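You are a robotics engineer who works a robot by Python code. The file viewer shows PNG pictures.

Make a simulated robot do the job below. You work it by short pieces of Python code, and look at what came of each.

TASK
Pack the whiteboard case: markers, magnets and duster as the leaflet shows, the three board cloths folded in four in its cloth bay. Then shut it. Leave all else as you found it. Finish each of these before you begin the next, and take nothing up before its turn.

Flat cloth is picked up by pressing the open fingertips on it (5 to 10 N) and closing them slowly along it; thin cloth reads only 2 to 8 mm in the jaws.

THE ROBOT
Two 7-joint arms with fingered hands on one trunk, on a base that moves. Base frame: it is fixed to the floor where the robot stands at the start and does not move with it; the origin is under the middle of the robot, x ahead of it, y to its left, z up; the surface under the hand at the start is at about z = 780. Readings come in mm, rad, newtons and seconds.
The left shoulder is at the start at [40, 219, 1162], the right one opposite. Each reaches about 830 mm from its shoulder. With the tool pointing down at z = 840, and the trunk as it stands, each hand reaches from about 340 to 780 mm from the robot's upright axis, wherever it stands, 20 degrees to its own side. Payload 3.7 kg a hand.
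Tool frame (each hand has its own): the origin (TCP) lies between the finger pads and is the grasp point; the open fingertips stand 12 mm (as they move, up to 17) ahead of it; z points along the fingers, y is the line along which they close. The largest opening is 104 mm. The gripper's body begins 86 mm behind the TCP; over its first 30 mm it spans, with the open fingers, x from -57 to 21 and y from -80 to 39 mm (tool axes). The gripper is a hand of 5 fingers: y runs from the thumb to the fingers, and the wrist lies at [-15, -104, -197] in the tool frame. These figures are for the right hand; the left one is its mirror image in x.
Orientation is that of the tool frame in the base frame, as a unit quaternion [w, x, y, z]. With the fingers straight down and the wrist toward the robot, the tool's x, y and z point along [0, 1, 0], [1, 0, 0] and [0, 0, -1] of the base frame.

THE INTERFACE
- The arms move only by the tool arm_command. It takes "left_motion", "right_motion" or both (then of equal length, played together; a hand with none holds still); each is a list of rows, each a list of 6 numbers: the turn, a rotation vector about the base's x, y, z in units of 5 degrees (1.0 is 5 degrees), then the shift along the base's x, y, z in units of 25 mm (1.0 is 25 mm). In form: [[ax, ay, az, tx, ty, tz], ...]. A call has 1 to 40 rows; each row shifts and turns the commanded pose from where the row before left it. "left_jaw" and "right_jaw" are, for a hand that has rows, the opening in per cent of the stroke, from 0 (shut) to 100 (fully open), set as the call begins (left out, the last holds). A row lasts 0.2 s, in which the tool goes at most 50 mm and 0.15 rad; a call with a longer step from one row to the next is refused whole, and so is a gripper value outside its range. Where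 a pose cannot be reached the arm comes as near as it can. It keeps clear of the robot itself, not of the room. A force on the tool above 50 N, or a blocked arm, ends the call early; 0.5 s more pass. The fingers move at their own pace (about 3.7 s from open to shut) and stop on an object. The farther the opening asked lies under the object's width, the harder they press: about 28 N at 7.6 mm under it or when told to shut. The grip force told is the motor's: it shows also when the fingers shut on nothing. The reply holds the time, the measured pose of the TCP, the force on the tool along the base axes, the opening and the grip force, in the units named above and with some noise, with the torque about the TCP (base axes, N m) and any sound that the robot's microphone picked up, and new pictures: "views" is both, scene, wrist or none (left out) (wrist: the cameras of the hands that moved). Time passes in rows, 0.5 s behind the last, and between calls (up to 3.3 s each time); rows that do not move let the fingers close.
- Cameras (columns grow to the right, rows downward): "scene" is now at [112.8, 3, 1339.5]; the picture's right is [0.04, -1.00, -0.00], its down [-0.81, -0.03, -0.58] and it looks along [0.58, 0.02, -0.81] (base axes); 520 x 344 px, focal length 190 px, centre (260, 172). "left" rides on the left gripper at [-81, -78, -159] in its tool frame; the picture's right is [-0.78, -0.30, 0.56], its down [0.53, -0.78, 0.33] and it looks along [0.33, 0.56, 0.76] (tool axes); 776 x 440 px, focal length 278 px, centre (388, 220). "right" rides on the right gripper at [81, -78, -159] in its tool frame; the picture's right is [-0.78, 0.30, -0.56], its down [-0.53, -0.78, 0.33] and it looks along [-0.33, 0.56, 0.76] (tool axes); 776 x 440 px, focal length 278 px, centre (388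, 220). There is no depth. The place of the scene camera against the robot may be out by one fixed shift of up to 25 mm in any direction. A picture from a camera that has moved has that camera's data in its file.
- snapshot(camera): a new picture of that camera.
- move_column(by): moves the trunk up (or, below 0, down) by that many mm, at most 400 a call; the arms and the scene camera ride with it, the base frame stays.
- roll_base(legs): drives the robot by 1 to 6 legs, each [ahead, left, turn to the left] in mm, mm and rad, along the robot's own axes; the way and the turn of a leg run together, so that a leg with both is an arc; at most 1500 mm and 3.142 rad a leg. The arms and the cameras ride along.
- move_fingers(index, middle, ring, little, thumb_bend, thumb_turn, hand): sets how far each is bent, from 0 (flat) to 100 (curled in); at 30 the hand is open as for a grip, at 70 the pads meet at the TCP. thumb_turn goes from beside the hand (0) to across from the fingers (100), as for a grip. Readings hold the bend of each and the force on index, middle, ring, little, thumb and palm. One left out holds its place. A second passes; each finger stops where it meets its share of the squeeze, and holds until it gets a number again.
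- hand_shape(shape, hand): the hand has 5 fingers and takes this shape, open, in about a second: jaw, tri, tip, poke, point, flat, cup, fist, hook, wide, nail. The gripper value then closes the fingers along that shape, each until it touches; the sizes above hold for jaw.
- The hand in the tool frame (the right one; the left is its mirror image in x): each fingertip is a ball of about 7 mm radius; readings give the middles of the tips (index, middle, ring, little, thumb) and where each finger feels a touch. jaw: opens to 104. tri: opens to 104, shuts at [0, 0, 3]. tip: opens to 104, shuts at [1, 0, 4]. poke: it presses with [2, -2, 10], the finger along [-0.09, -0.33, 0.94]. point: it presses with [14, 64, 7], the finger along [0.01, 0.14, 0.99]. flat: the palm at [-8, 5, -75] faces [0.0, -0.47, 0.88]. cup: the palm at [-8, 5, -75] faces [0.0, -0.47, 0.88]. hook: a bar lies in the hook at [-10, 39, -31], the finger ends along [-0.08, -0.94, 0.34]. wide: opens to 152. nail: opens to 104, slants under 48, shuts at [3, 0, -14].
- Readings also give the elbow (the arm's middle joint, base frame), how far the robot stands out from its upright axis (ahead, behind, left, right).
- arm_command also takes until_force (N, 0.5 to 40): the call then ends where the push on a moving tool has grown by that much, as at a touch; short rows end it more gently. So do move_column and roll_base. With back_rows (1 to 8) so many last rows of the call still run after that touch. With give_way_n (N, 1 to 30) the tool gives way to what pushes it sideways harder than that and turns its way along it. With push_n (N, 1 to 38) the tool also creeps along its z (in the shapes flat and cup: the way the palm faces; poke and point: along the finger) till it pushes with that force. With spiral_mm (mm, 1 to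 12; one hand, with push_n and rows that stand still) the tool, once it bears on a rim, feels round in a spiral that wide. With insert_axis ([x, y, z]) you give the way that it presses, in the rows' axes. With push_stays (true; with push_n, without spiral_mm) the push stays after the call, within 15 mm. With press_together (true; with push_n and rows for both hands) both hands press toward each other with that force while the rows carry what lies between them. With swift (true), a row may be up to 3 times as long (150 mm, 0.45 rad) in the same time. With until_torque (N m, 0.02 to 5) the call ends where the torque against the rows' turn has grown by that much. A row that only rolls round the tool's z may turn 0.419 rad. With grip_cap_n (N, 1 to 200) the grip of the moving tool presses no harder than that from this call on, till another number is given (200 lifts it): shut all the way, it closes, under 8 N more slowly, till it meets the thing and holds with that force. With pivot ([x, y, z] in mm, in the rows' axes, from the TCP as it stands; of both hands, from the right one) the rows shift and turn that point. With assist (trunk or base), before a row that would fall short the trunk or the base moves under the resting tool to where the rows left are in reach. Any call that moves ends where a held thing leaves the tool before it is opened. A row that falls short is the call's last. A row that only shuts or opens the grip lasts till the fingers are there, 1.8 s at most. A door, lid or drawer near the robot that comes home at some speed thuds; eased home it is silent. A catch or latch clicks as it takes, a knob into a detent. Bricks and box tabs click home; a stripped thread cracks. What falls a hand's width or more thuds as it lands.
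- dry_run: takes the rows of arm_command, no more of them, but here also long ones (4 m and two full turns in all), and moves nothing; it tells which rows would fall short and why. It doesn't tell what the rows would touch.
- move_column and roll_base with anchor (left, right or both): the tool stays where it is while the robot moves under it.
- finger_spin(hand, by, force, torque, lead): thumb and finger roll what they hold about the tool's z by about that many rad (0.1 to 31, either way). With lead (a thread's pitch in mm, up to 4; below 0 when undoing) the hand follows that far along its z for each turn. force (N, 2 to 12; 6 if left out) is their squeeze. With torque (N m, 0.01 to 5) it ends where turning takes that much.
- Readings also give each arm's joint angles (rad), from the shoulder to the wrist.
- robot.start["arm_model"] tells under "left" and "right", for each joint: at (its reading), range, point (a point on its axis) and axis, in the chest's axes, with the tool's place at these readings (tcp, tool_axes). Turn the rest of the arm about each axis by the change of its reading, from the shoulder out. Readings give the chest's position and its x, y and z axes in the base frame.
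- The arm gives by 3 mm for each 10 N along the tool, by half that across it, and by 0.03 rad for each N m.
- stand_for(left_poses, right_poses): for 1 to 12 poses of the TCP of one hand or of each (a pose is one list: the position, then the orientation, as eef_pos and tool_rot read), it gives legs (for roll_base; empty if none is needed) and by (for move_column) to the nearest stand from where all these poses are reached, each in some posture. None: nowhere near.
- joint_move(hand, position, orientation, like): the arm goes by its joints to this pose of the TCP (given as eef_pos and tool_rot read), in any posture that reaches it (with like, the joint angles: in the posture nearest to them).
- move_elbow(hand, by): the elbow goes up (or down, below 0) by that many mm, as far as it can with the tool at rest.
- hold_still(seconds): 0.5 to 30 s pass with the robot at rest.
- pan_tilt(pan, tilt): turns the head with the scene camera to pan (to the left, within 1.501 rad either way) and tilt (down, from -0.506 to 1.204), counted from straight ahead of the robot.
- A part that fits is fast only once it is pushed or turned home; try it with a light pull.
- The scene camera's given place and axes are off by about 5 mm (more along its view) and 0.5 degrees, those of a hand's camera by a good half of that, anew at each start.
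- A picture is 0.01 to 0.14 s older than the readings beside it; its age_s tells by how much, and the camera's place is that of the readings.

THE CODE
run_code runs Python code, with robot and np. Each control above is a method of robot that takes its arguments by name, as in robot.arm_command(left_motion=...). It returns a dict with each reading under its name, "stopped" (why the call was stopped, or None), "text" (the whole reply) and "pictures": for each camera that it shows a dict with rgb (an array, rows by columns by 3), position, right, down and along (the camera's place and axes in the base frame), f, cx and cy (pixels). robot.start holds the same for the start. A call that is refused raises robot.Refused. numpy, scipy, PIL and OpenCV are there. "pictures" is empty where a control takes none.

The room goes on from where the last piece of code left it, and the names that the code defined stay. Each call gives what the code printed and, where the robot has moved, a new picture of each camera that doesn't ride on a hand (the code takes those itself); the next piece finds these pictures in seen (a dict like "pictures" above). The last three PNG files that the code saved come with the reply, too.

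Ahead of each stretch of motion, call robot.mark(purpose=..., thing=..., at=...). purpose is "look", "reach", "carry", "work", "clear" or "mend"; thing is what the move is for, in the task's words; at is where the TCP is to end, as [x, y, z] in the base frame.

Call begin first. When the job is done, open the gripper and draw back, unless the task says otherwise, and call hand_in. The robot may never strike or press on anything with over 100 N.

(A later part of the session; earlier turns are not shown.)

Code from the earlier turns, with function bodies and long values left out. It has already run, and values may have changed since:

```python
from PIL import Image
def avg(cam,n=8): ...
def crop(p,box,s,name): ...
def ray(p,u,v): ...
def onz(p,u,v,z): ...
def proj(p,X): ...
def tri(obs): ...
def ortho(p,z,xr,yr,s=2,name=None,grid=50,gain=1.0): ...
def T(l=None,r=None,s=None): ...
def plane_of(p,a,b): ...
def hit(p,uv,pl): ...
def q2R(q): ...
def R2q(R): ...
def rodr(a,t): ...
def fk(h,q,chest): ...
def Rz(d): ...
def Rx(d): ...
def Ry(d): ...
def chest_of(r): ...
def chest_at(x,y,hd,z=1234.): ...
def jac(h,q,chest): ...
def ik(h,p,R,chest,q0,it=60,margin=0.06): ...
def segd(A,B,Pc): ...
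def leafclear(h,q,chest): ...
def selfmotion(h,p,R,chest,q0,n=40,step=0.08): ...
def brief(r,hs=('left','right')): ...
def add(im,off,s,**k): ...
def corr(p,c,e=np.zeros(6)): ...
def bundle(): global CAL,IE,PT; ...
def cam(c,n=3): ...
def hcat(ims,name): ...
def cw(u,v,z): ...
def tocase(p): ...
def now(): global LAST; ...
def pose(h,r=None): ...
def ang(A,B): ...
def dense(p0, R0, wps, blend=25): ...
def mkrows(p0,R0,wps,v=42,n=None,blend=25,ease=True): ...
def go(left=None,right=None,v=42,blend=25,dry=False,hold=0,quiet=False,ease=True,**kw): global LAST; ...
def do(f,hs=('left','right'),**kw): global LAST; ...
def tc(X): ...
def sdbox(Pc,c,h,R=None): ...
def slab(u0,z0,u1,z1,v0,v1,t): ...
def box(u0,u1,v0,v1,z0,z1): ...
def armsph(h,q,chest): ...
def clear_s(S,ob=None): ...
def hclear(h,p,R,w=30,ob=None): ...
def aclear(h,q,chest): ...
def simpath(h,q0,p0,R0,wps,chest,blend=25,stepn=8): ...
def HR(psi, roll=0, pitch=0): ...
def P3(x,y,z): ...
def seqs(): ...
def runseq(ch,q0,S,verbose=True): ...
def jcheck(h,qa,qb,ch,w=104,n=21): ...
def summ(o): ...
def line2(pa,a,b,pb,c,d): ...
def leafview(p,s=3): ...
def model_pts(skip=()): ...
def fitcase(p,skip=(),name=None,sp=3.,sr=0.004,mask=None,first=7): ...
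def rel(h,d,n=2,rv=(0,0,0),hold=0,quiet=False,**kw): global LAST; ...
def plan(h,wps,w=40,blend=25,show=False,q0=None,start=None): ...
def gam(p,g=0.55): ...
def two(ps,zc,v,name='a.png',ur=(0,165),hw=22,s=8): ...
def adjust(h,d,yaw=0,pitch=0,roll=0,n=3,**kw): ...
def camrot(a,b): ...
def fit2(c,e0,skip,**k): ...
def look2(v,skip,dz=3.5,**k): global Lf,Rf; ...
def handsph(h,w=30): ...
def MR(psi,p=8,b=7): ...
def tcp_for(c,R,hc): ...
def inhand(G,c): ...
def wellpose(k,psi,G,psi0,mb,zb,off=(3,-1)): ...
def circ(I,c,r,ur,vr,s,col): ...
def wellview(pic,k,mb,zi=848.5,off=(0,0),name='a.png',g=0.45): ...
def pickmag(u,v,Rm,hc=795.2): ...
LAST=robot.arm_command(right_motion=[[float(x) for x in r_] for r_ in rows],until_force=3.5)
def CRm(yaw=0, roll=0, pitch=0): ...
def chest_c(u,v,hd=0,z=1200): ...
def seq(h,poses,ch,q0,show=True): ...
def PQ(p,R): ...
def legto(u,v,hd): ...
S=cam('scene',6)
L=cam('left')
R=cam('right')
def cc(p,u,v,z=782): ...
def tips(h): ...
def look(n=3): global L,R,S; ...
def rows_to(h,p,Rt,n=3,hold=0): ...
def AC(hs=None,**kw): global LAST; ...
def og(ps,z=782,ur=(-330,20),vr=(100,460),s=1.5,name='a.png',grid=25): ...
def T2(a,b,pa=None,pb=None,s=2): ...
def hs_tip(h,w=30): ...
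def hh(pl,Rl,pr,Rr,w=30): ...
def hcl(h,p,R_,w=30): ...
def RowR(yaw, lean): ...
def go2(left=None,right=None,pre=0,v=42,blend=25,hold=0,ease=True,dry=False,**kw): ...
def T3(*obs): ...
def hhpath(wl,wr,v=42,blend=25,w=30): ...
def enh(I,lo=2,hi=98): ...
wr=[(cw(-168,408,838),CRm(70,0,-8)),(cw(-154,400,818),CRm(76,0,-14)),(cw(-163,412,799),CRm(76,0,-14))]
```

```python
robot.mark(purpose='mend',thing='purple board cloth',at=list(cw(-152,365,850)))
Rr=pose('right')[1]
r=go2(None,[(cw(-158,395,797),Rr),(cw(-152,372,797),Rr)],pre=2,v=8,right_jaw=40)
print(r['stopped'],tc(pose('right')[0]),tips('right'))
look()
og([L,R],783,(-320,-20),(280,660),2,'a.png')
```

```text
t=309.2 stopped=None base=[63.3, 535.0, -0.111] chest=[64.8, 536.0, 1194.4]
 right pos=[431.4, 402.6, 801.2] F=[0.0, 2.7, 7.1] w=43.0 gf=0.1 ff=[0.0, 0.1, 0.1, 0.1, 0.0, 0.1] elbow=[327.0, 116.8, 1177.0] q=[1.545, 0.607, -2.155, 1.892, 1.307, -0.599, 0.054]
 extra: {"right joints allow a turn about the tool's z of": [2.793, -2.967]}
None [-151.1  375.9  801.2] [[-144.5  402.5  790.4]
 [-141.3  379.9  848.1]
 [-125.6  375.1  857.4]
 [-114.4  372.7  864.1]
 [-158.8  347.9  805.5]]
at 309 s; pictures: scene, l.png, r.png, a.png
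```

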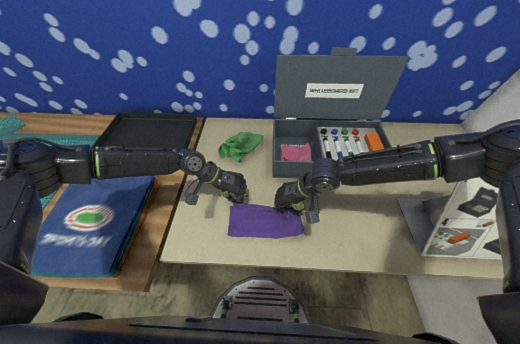

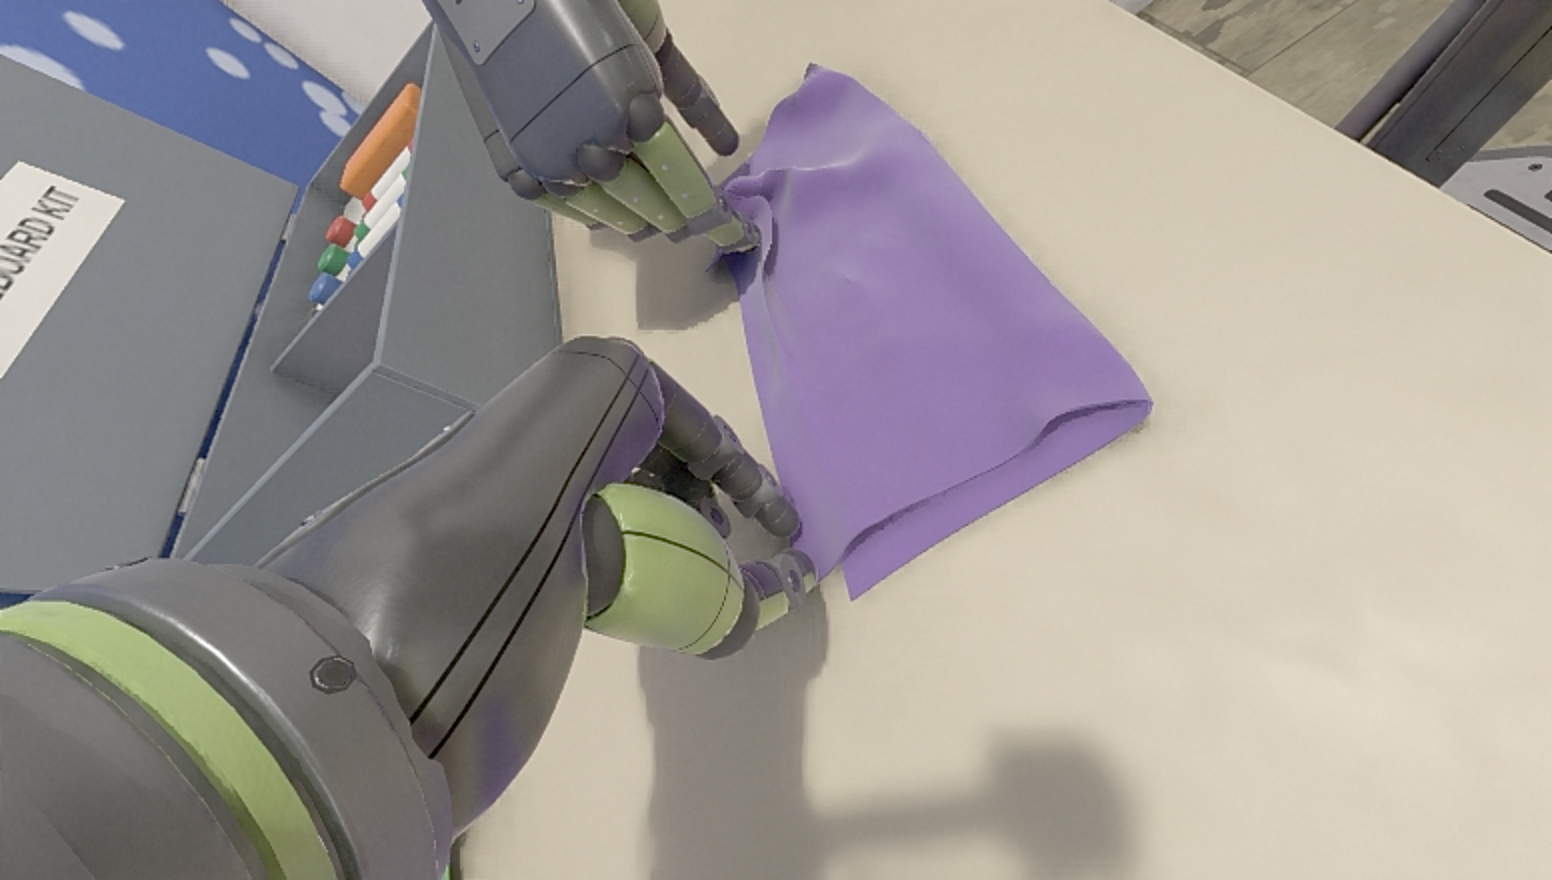

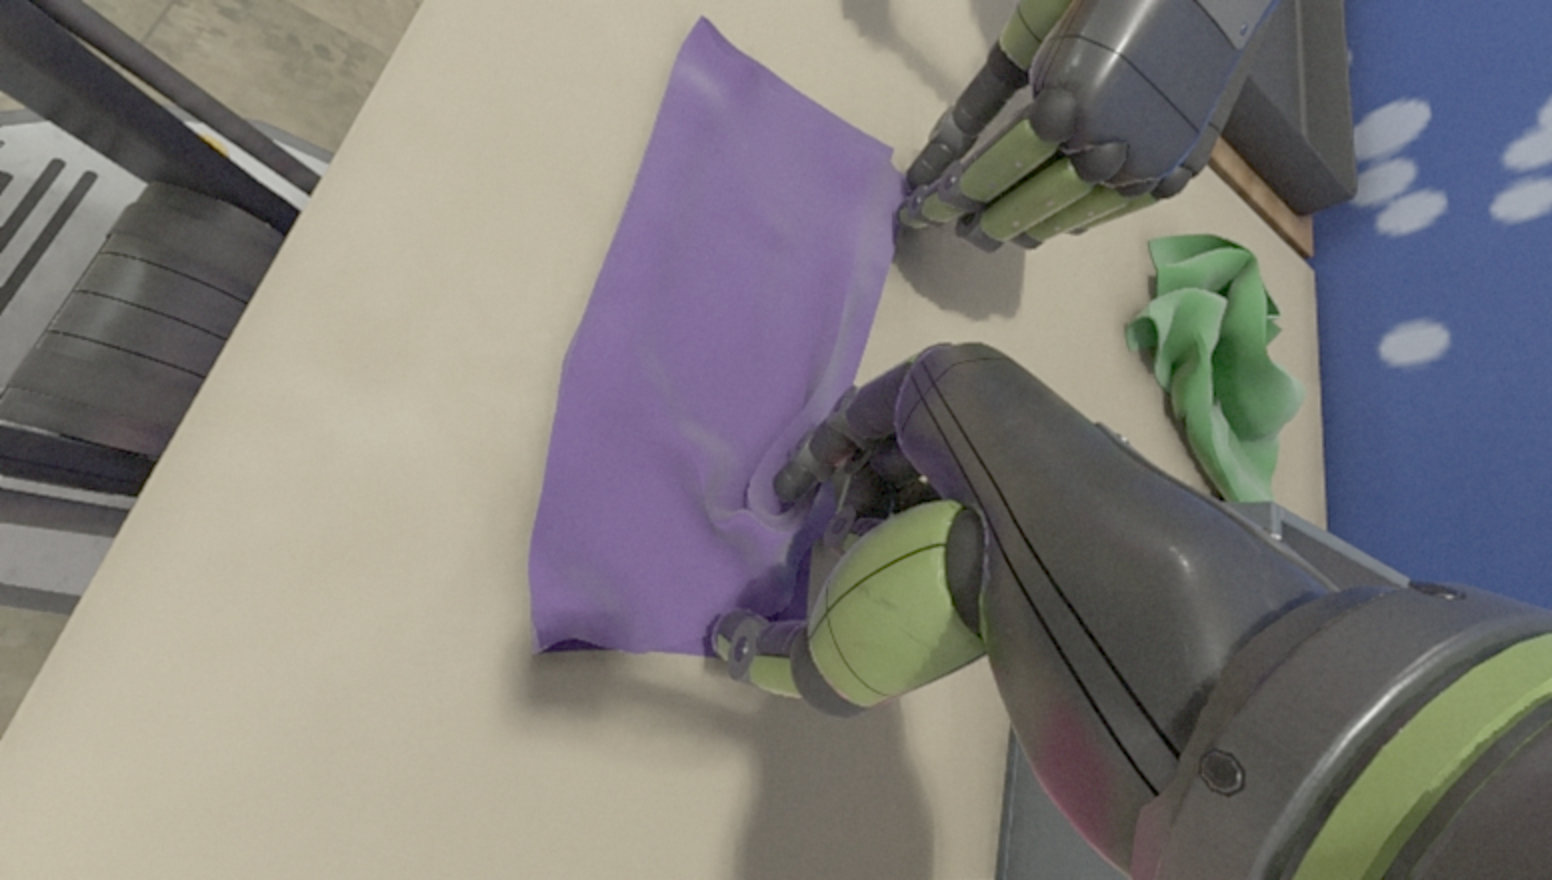

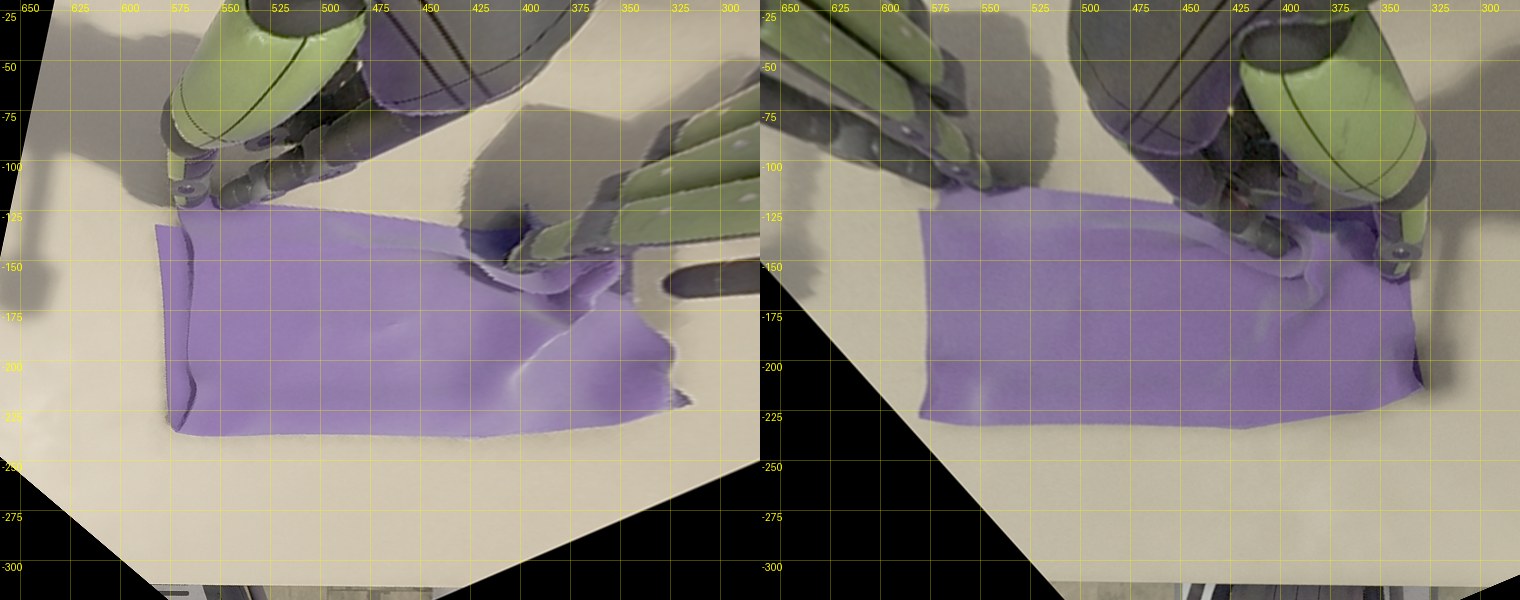

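```python
robot.mark(purpose='clear',thing='purple board cloth',at=list(cw(-148,372,850)))
r=go2(None,[(cw(-150,376,820),Rr),(cw(-146,372,850),Rr)],v=25)
look()
og([L,R],783,(-320,-20),(280,660),2,'a.png')
```

```text
t=310.6 stopped=None base=[63.3, 535.0, -0.111] chest=[65.6, 535.3, 1194.4]
 right pos=[435.7, 393.5, 846.0] F=[0.0, -0.8, -0.3] w=41.3 gf=0.0 ff=[0.0, 0.1, 0.0, 0.1, 0.0, 0.0] elbow=[319.0, 107.2, 1204.1] q=[1.644, 0.649, -2.117, 1.948, 1.44, -0.693, -0.012]
 extra: {"right joints allow a turn about the tool's z of": [2.793, -2.967]}
at 311 s; pictures: scene, l.png, r.png, a.png
```

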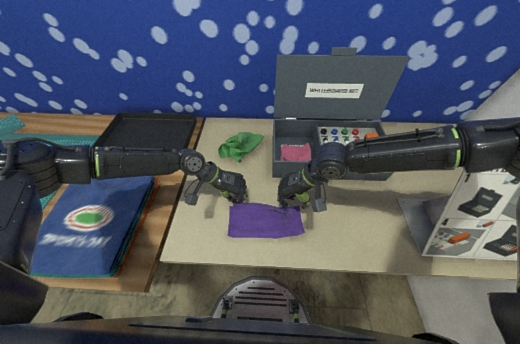

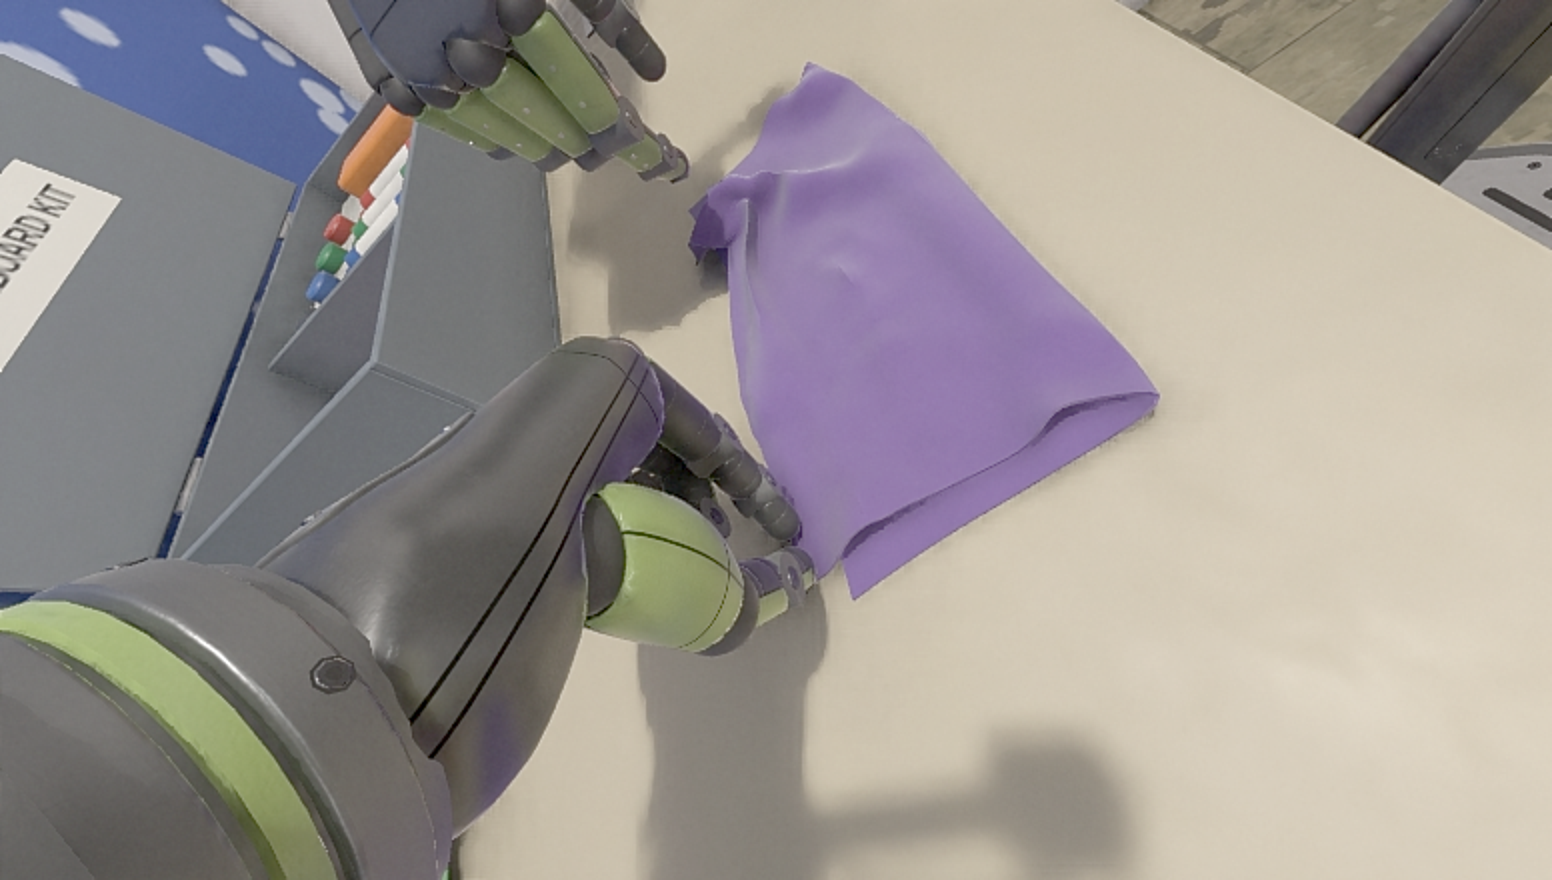

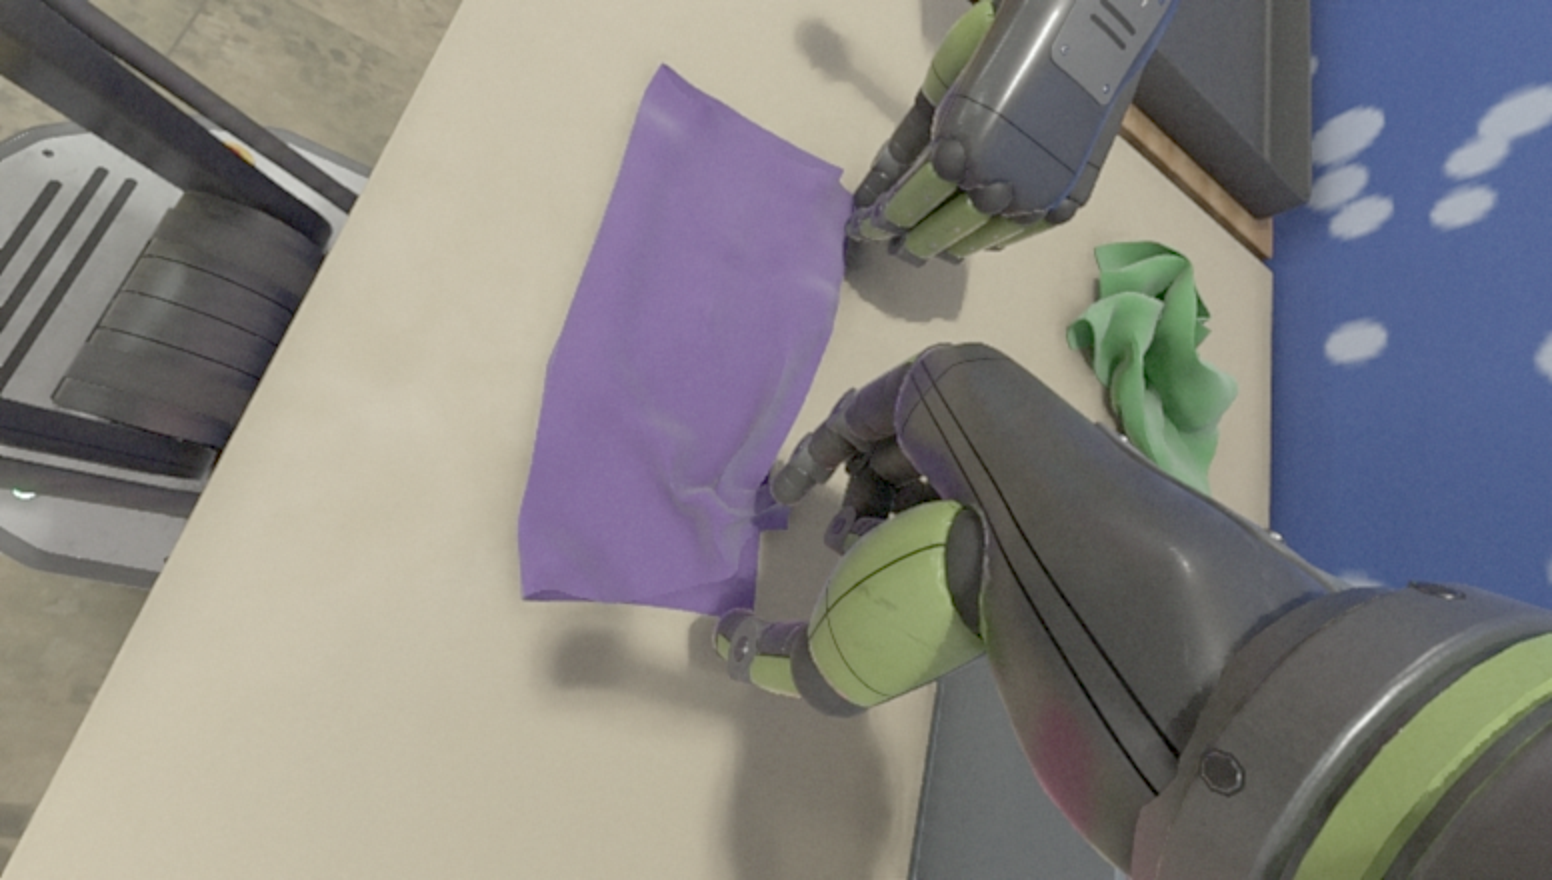

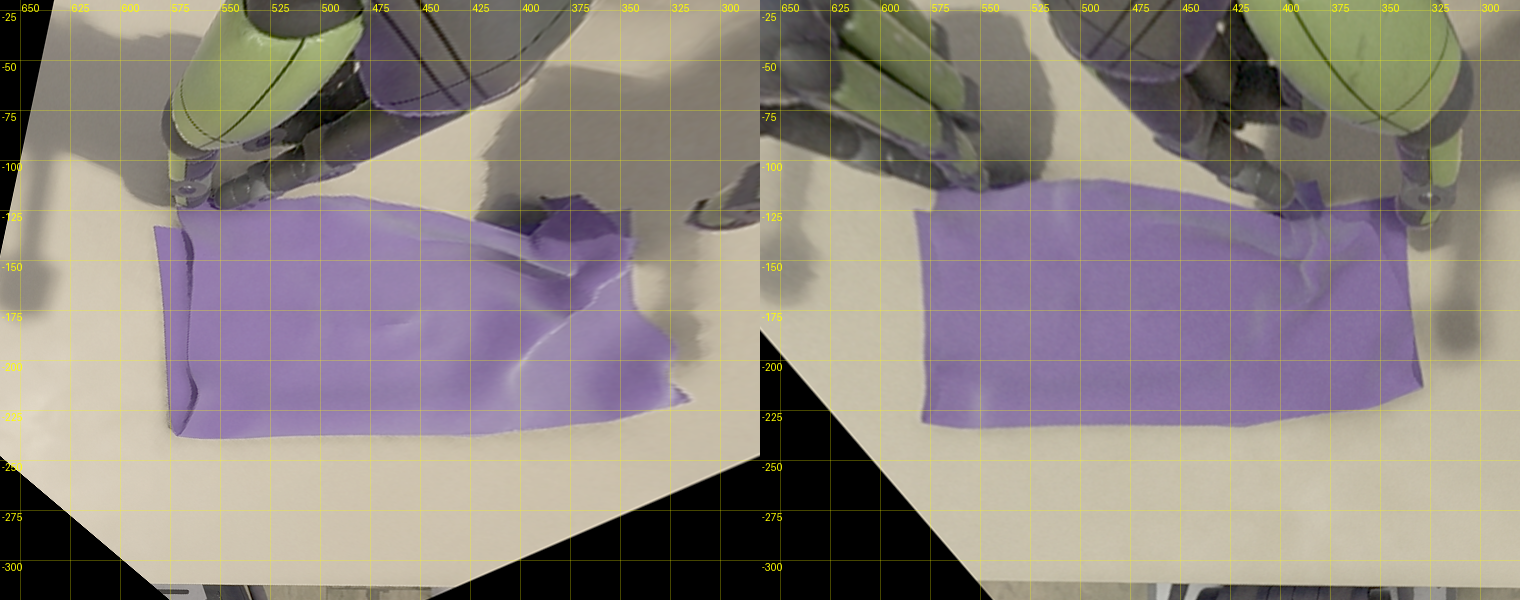

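```python
L=cam('left',6);R=cam('right',6)
def enh(p,box,s,name,g=0.6):
    a=np.asarray(Image.fromarray(p['rgb']).crop(box)).astype(float)
    lo,hi=np.percentile(a,0.5),np.percentile(a,99.5)
    a=np.clip((a-lo)/(hi-lo),0,1)**g*255
    im=Image.fromarray(a.astype('uint8')); im.resize((int(im.width*s),int(im.height*s)),Image.LANCZOS).save(name)
enh(L,(325,20,445,160),8,'b.png'); enh(R,(310,200,420,320),9,'c.png')
```

```text
at 311 s; pictures: b.png, c.png
```

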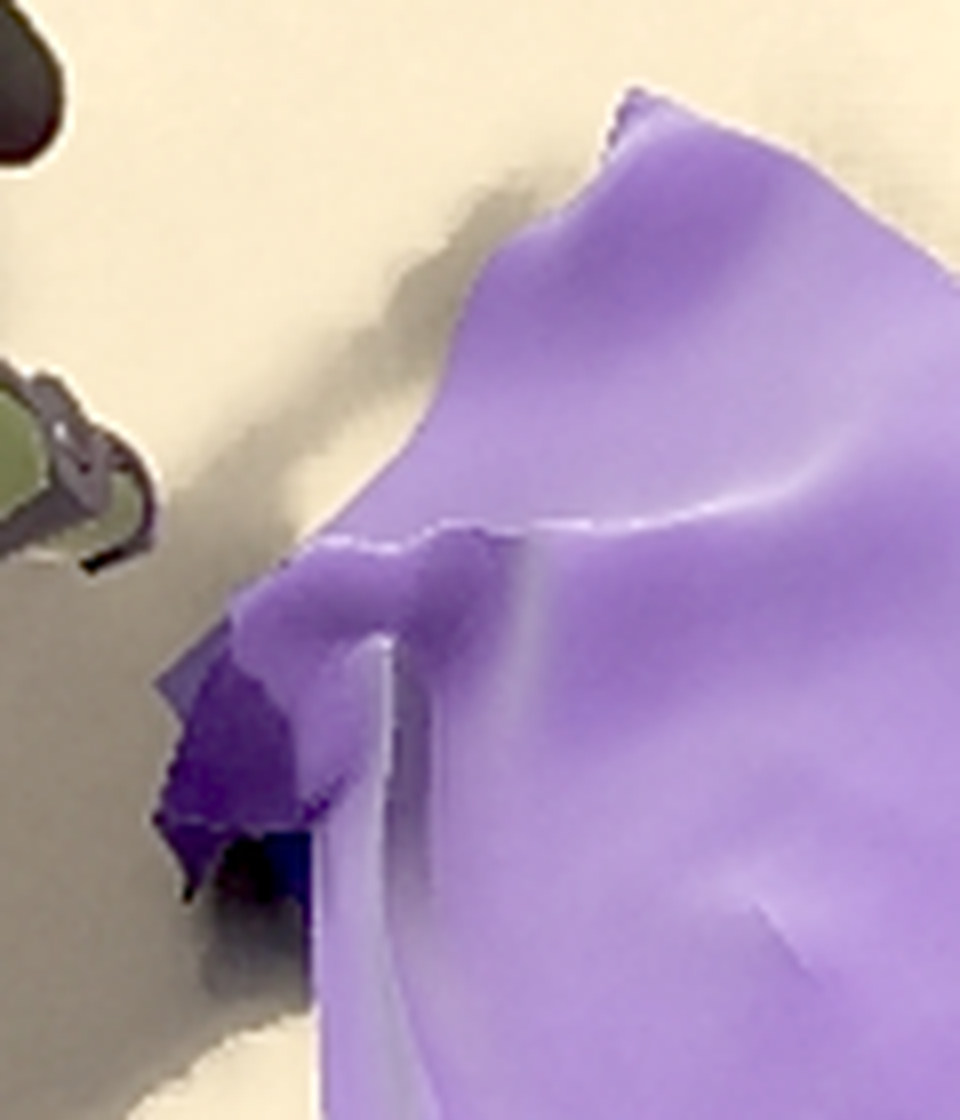

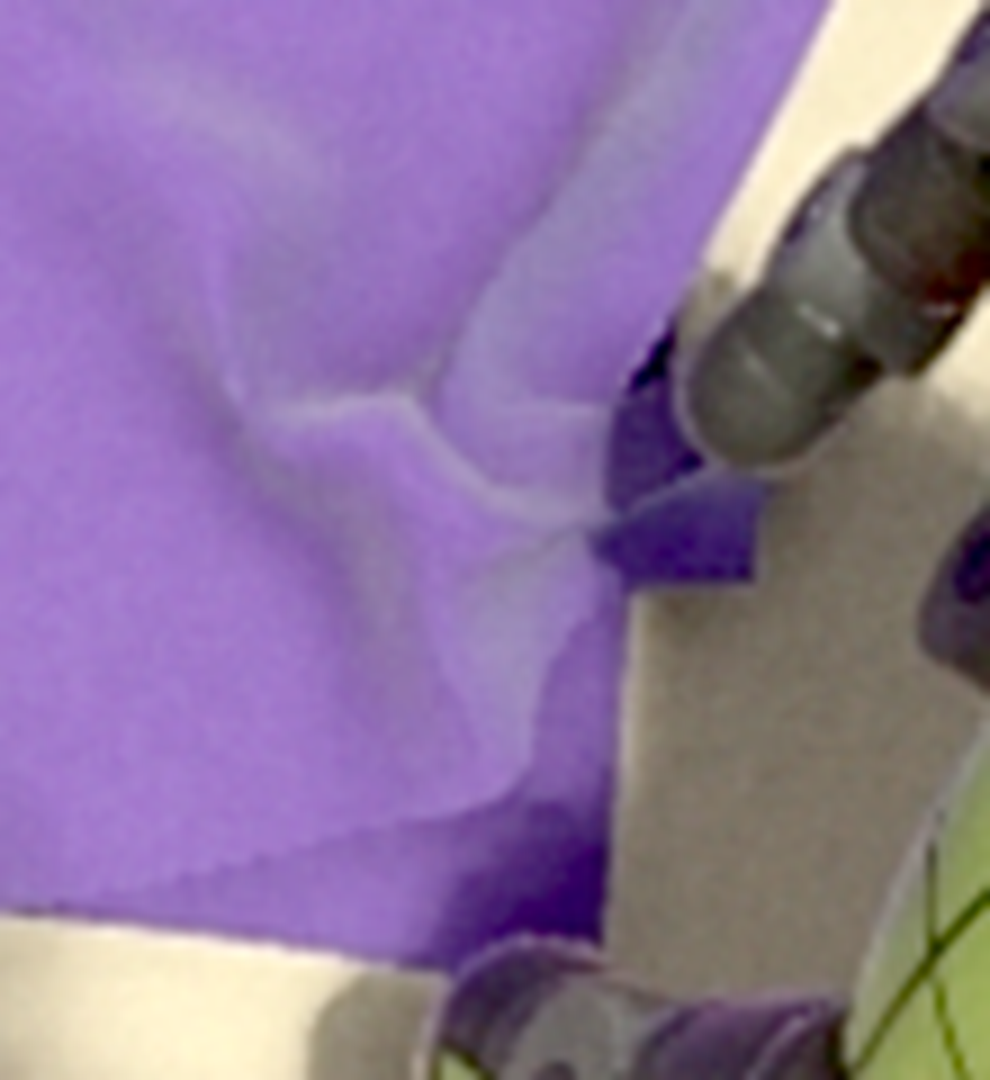

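```python
def Lb(x,y): return (325+x/8-0.5,20+y/8-0.5)
def Rb(x,y): return (310+x/9-0.5,200+y/9-0.5)
for nm,l,r in [('tipA',(190,900),(755,580)),('B',(155,820),(765,480)),('B2',(155,820),(755,580)),('A2',(190,900),(765,480)),('notch',(235,660),(595,540)),('fold corner',(635,90),None),('bc',(155,685),None),('ridge',(385,640),(440,420)),('e',(315,820),(610,410))]:
    if r is None: print(nm,cc(L,*Lb(*l),781)); continue
    print(nm,T3((L,*Lb(*l)),(R,*Rb(*r))))
```

```text
tipA (array([-113.2,  382.8,  780.7]), [3.5, 3.5])
B (array([-121.8,  390.5,  797.3]), [2.2, 2.2])
B2 (array([-118.4,  381.4,  791.9]), [2.9, 2.9])
A2 (array([-117. ,  392.3,  786.8]), [2.8, 2.8])
notch (array([-140.2,  379.8,  800. ]), [2.7, 2.7])
fold corner [-220.7  310.7  781. ]
bc [-123.   340.7  781. ]
ridge (array([-156.3,  387.5,  793.3]), [3.2, 3.2])
e (array([-136.1,  394.7,  785.5]), [3.3, 3.3])
at 311 s; pictures: none, as the robot has not moved
```

```python
Rt=CRm(80,0,-8)
wp=[(cw(-122,385,828),Rt),(cw(-117,388,797),Rt)]
plan('right',wp)
print(hh(*pose('left'),wp[-1][0],Rt,30))
```

```text
right fail 0 arm (112.1, 'front', 19) hand (53.8, 'front', 9) @8/9 lim 0.45 j3 jump 0.06 min|q6| 0.54 q [1.48, 0.6, -2.08, 1.73, 1.56, -0.54, -0.31] elbow [ 328.  121. 1161.]
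(76.5, 7, 7)
at 311 s; pictures: none, as the robot has not moved
```

```python
robot.mark(purpose='mend',thing='purple board cloth',at=list(cw(-117,388,797)))
wp=[(cw(-114,386,826),Rt),(cw(-115,388,799),Rt)]
r=go2(None,wp,v=20,right_jaw=27)
print(tc(pose('right')[0]),tips('right'))
look()
enh(L,(300,40,420,170),8,'b.png'); enh(R,(320,210,440,340),8,'c.png')
```

```text
t=312.2 stopped=None base=[63.3, 535.0, -0.111] chest=[65.6, 535.4, 1194.6]
 right pos=[468.2, 411.2, 797.9] F=[0.1, -0.8, 0.0] w=26.9 gf=0.0 ff=[0.0, 0.0, 0.0, 0.1, 0.0, 0.1] elbow=[329.0, 121.0, 1164.1] q=[1.494, 0.593, -2.096, 1.744, 1.55, -0.529, -0.3]
 extra: {"right joints allow a turn about the tool's z of": [0.0, -2.793]}
[-115.5  388.6  797.9] [[-112.7  408.3  790.5]
 [-106.9  389.   845.2]
 [ -90.5  384.9  853. ]
 [ -80.6  383.3  859.1]
 [-120.2  366.7  798.1]]
at 312 s; pictures: scene, r.png, b.png, c.png
```

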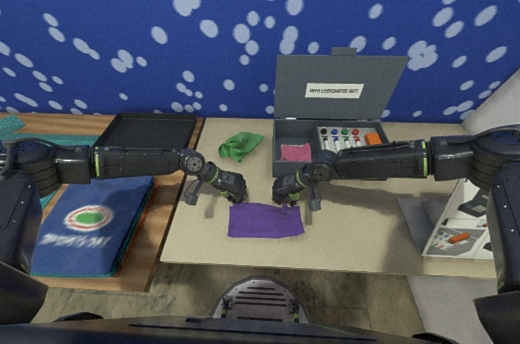

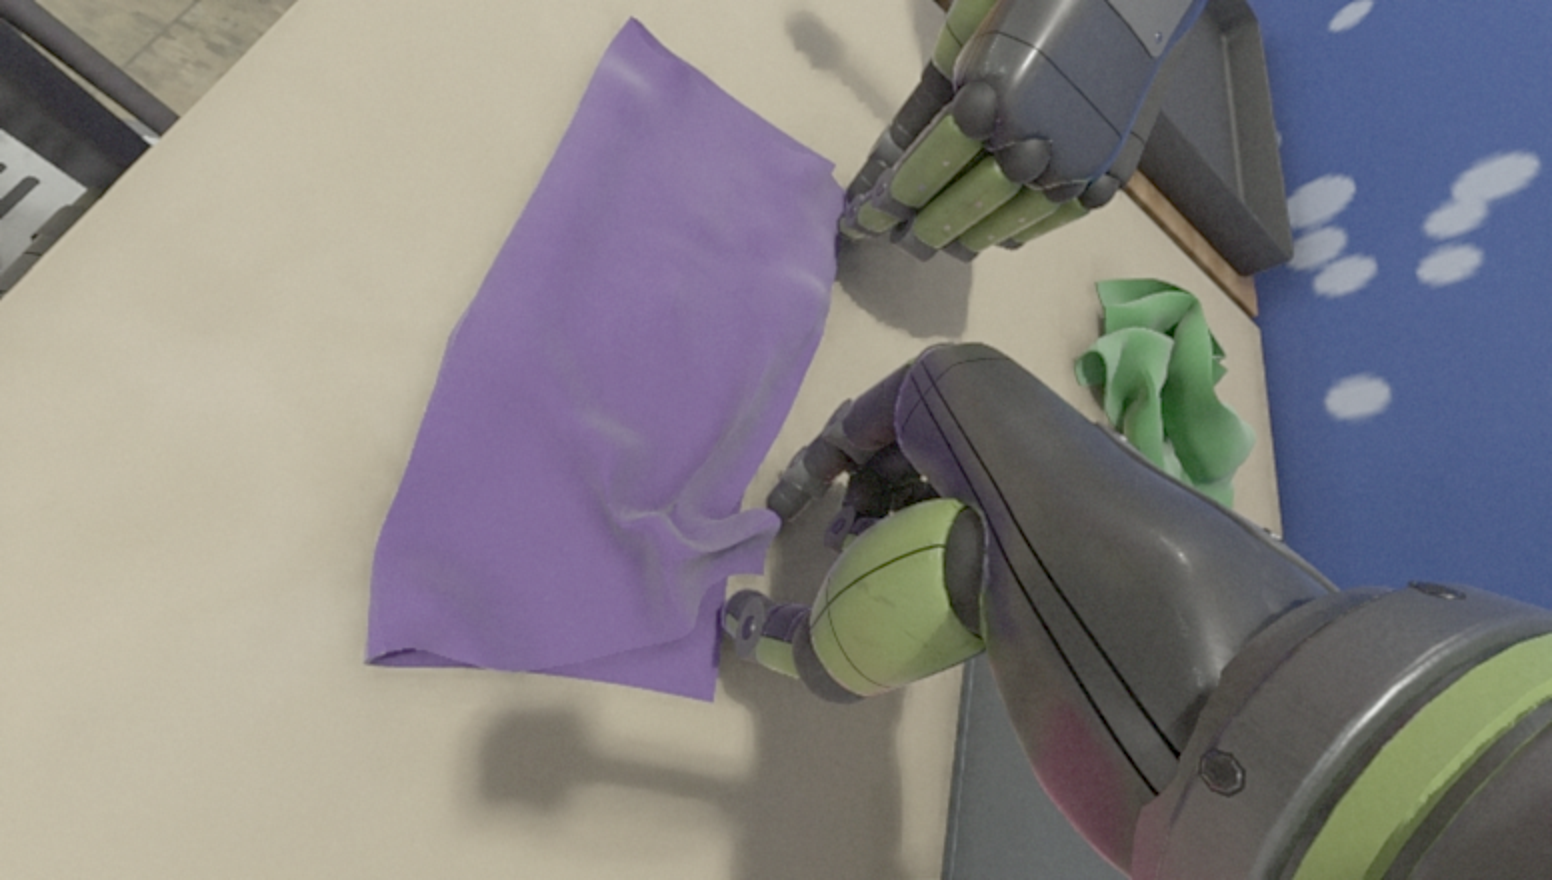

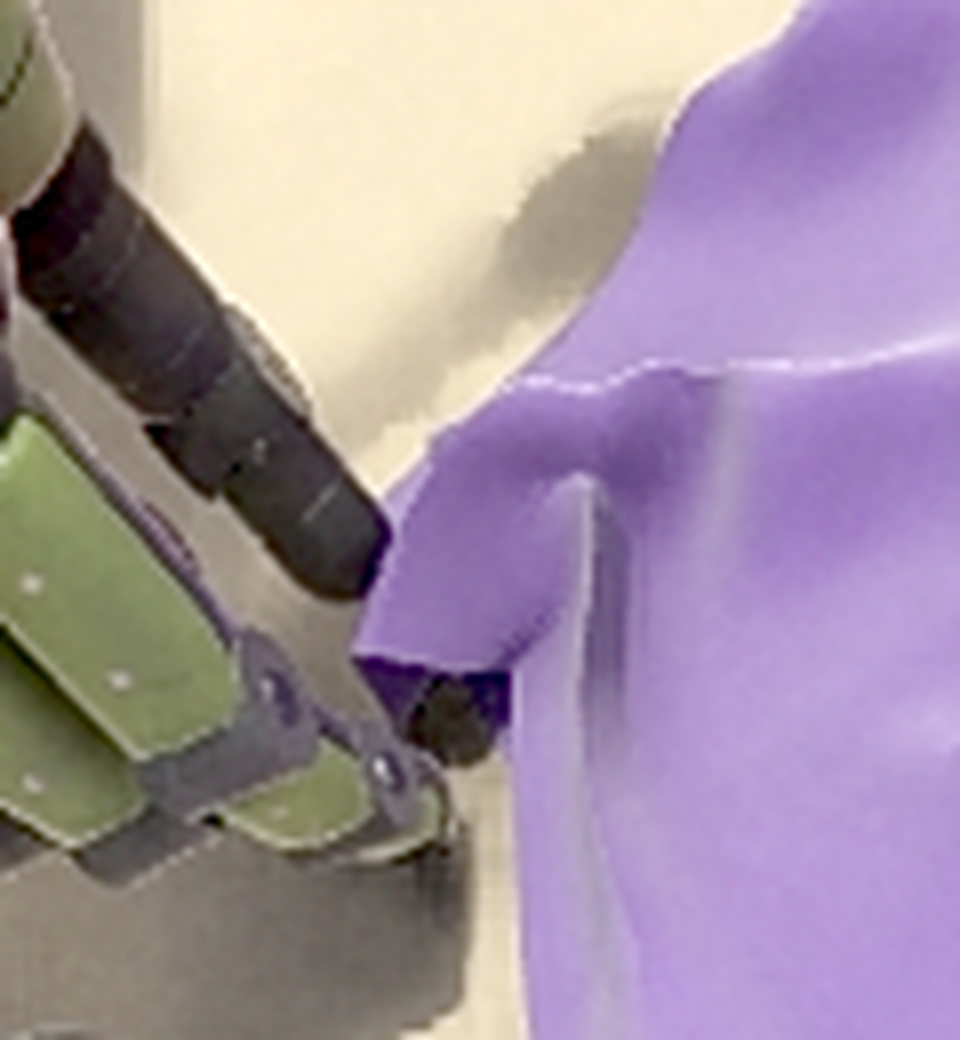

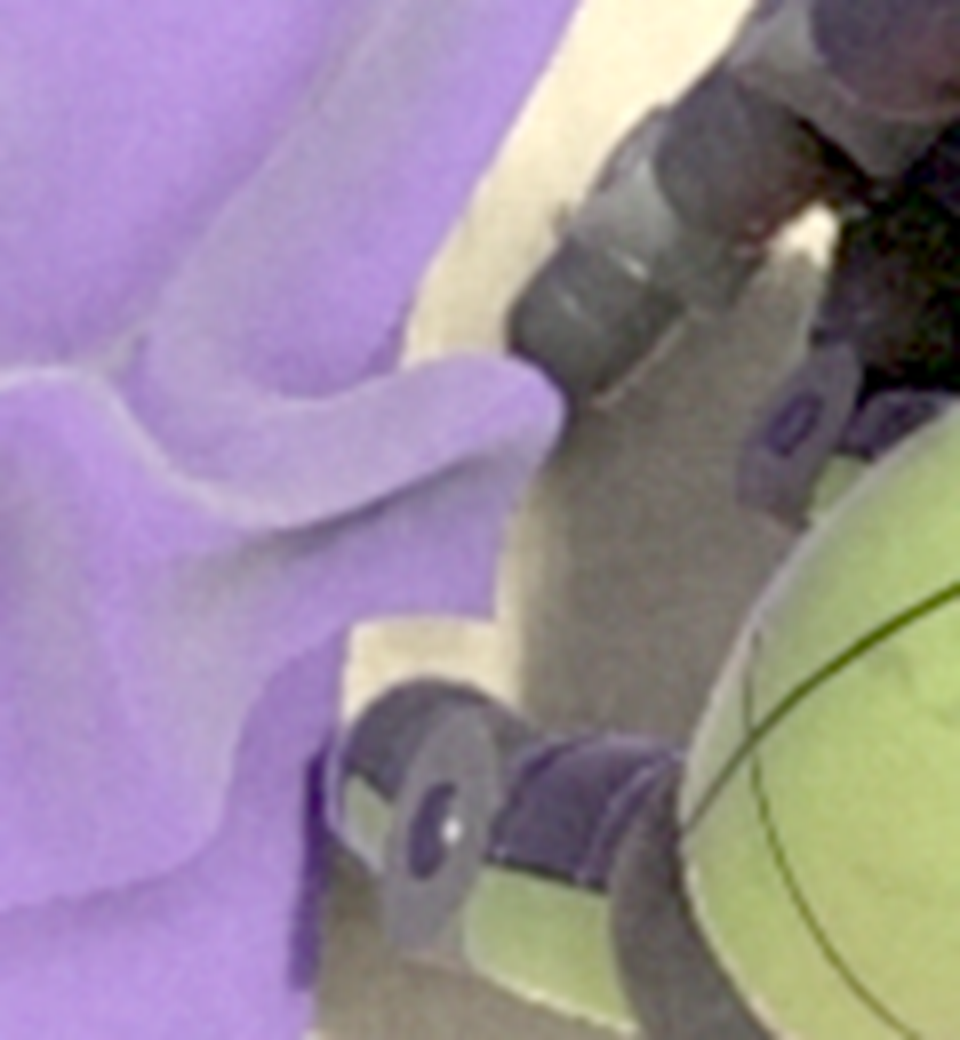

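```python
robot.mark(purpose='mend',thing='purple board cloth',at=list(cw(-112,345,800)))
r=AC(right_motion=rows_to('right',cw(-117,388,795.5),Rt,1,3),right_jaw=0,grip_cap_n=10)
print(tips('right'))
r=go2(None,[(cw(-114,376,808),Rt),(cw(-111,352,806),Rt)],v=12)
print(tips('right'))
look()
og([L,R],783,(-320,-20),(280,660),2,'a.png')
```

```text
t=313.4 stopped=None base=[63.3, 535.0, -0.111] chest=[65.6, 535.5, 1194.6]
 right pos=[466.7, 410.3, 796.0] F=[0.2, -0.5, -0.2] w=0.0 gf=0.0 ff=[0.0, 0.1, 0.0, 0.0, 0.0, 0.1] elbow=[328.1, 120.0, 1163.1] q=[1.489, 0.595, -2.096, 1.742, 1.553, -0.531, -0.298]
 extra: {'left_mean force': [-0.08, 1.09, 3.31], 'right_mean force': [0.11, -0.51, 0.0], "right joints allow a turn about the tool's z of": [0.0, -2.793]}
[[-116.7  393.2  790.2]
 [-107.9  388.   843.2]
 [ -91.5  383.8  850.9]
 [ -81.6  382.1  856.9]
 [-117.9  378.2  793.7]]
t=315.3 stopped=None base=[63.3, 535.0, -0.111] chest=[65.5, 535.3, 1194.6]
 right pos=[468.9, 374.7, 806.2] F=[0.2, 1.3, -0.3] w=0.0 gf=10.1 ff=[0.1, 0.0, 0.1, 0.0, 0.1, 0.1] elbow=[307.9, 95.8, 1167.0] q=[1.497, 0.698, -2.07, 1.754, 1.641, -0.571, -0.447]
 extra: {"right joints allow a turn about the tool's z of": [0.0, -2.793]}
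[[-113.1  357.2  801.6]
 [-100.9  355.9  863.8]
 [ -85.3  352.2  871.3]
 [ -73.2  349.9  876.3]
 [-111.7  343.   803.9]]
at 315 s; pictures: scene, l.png, r.png, a.png
```

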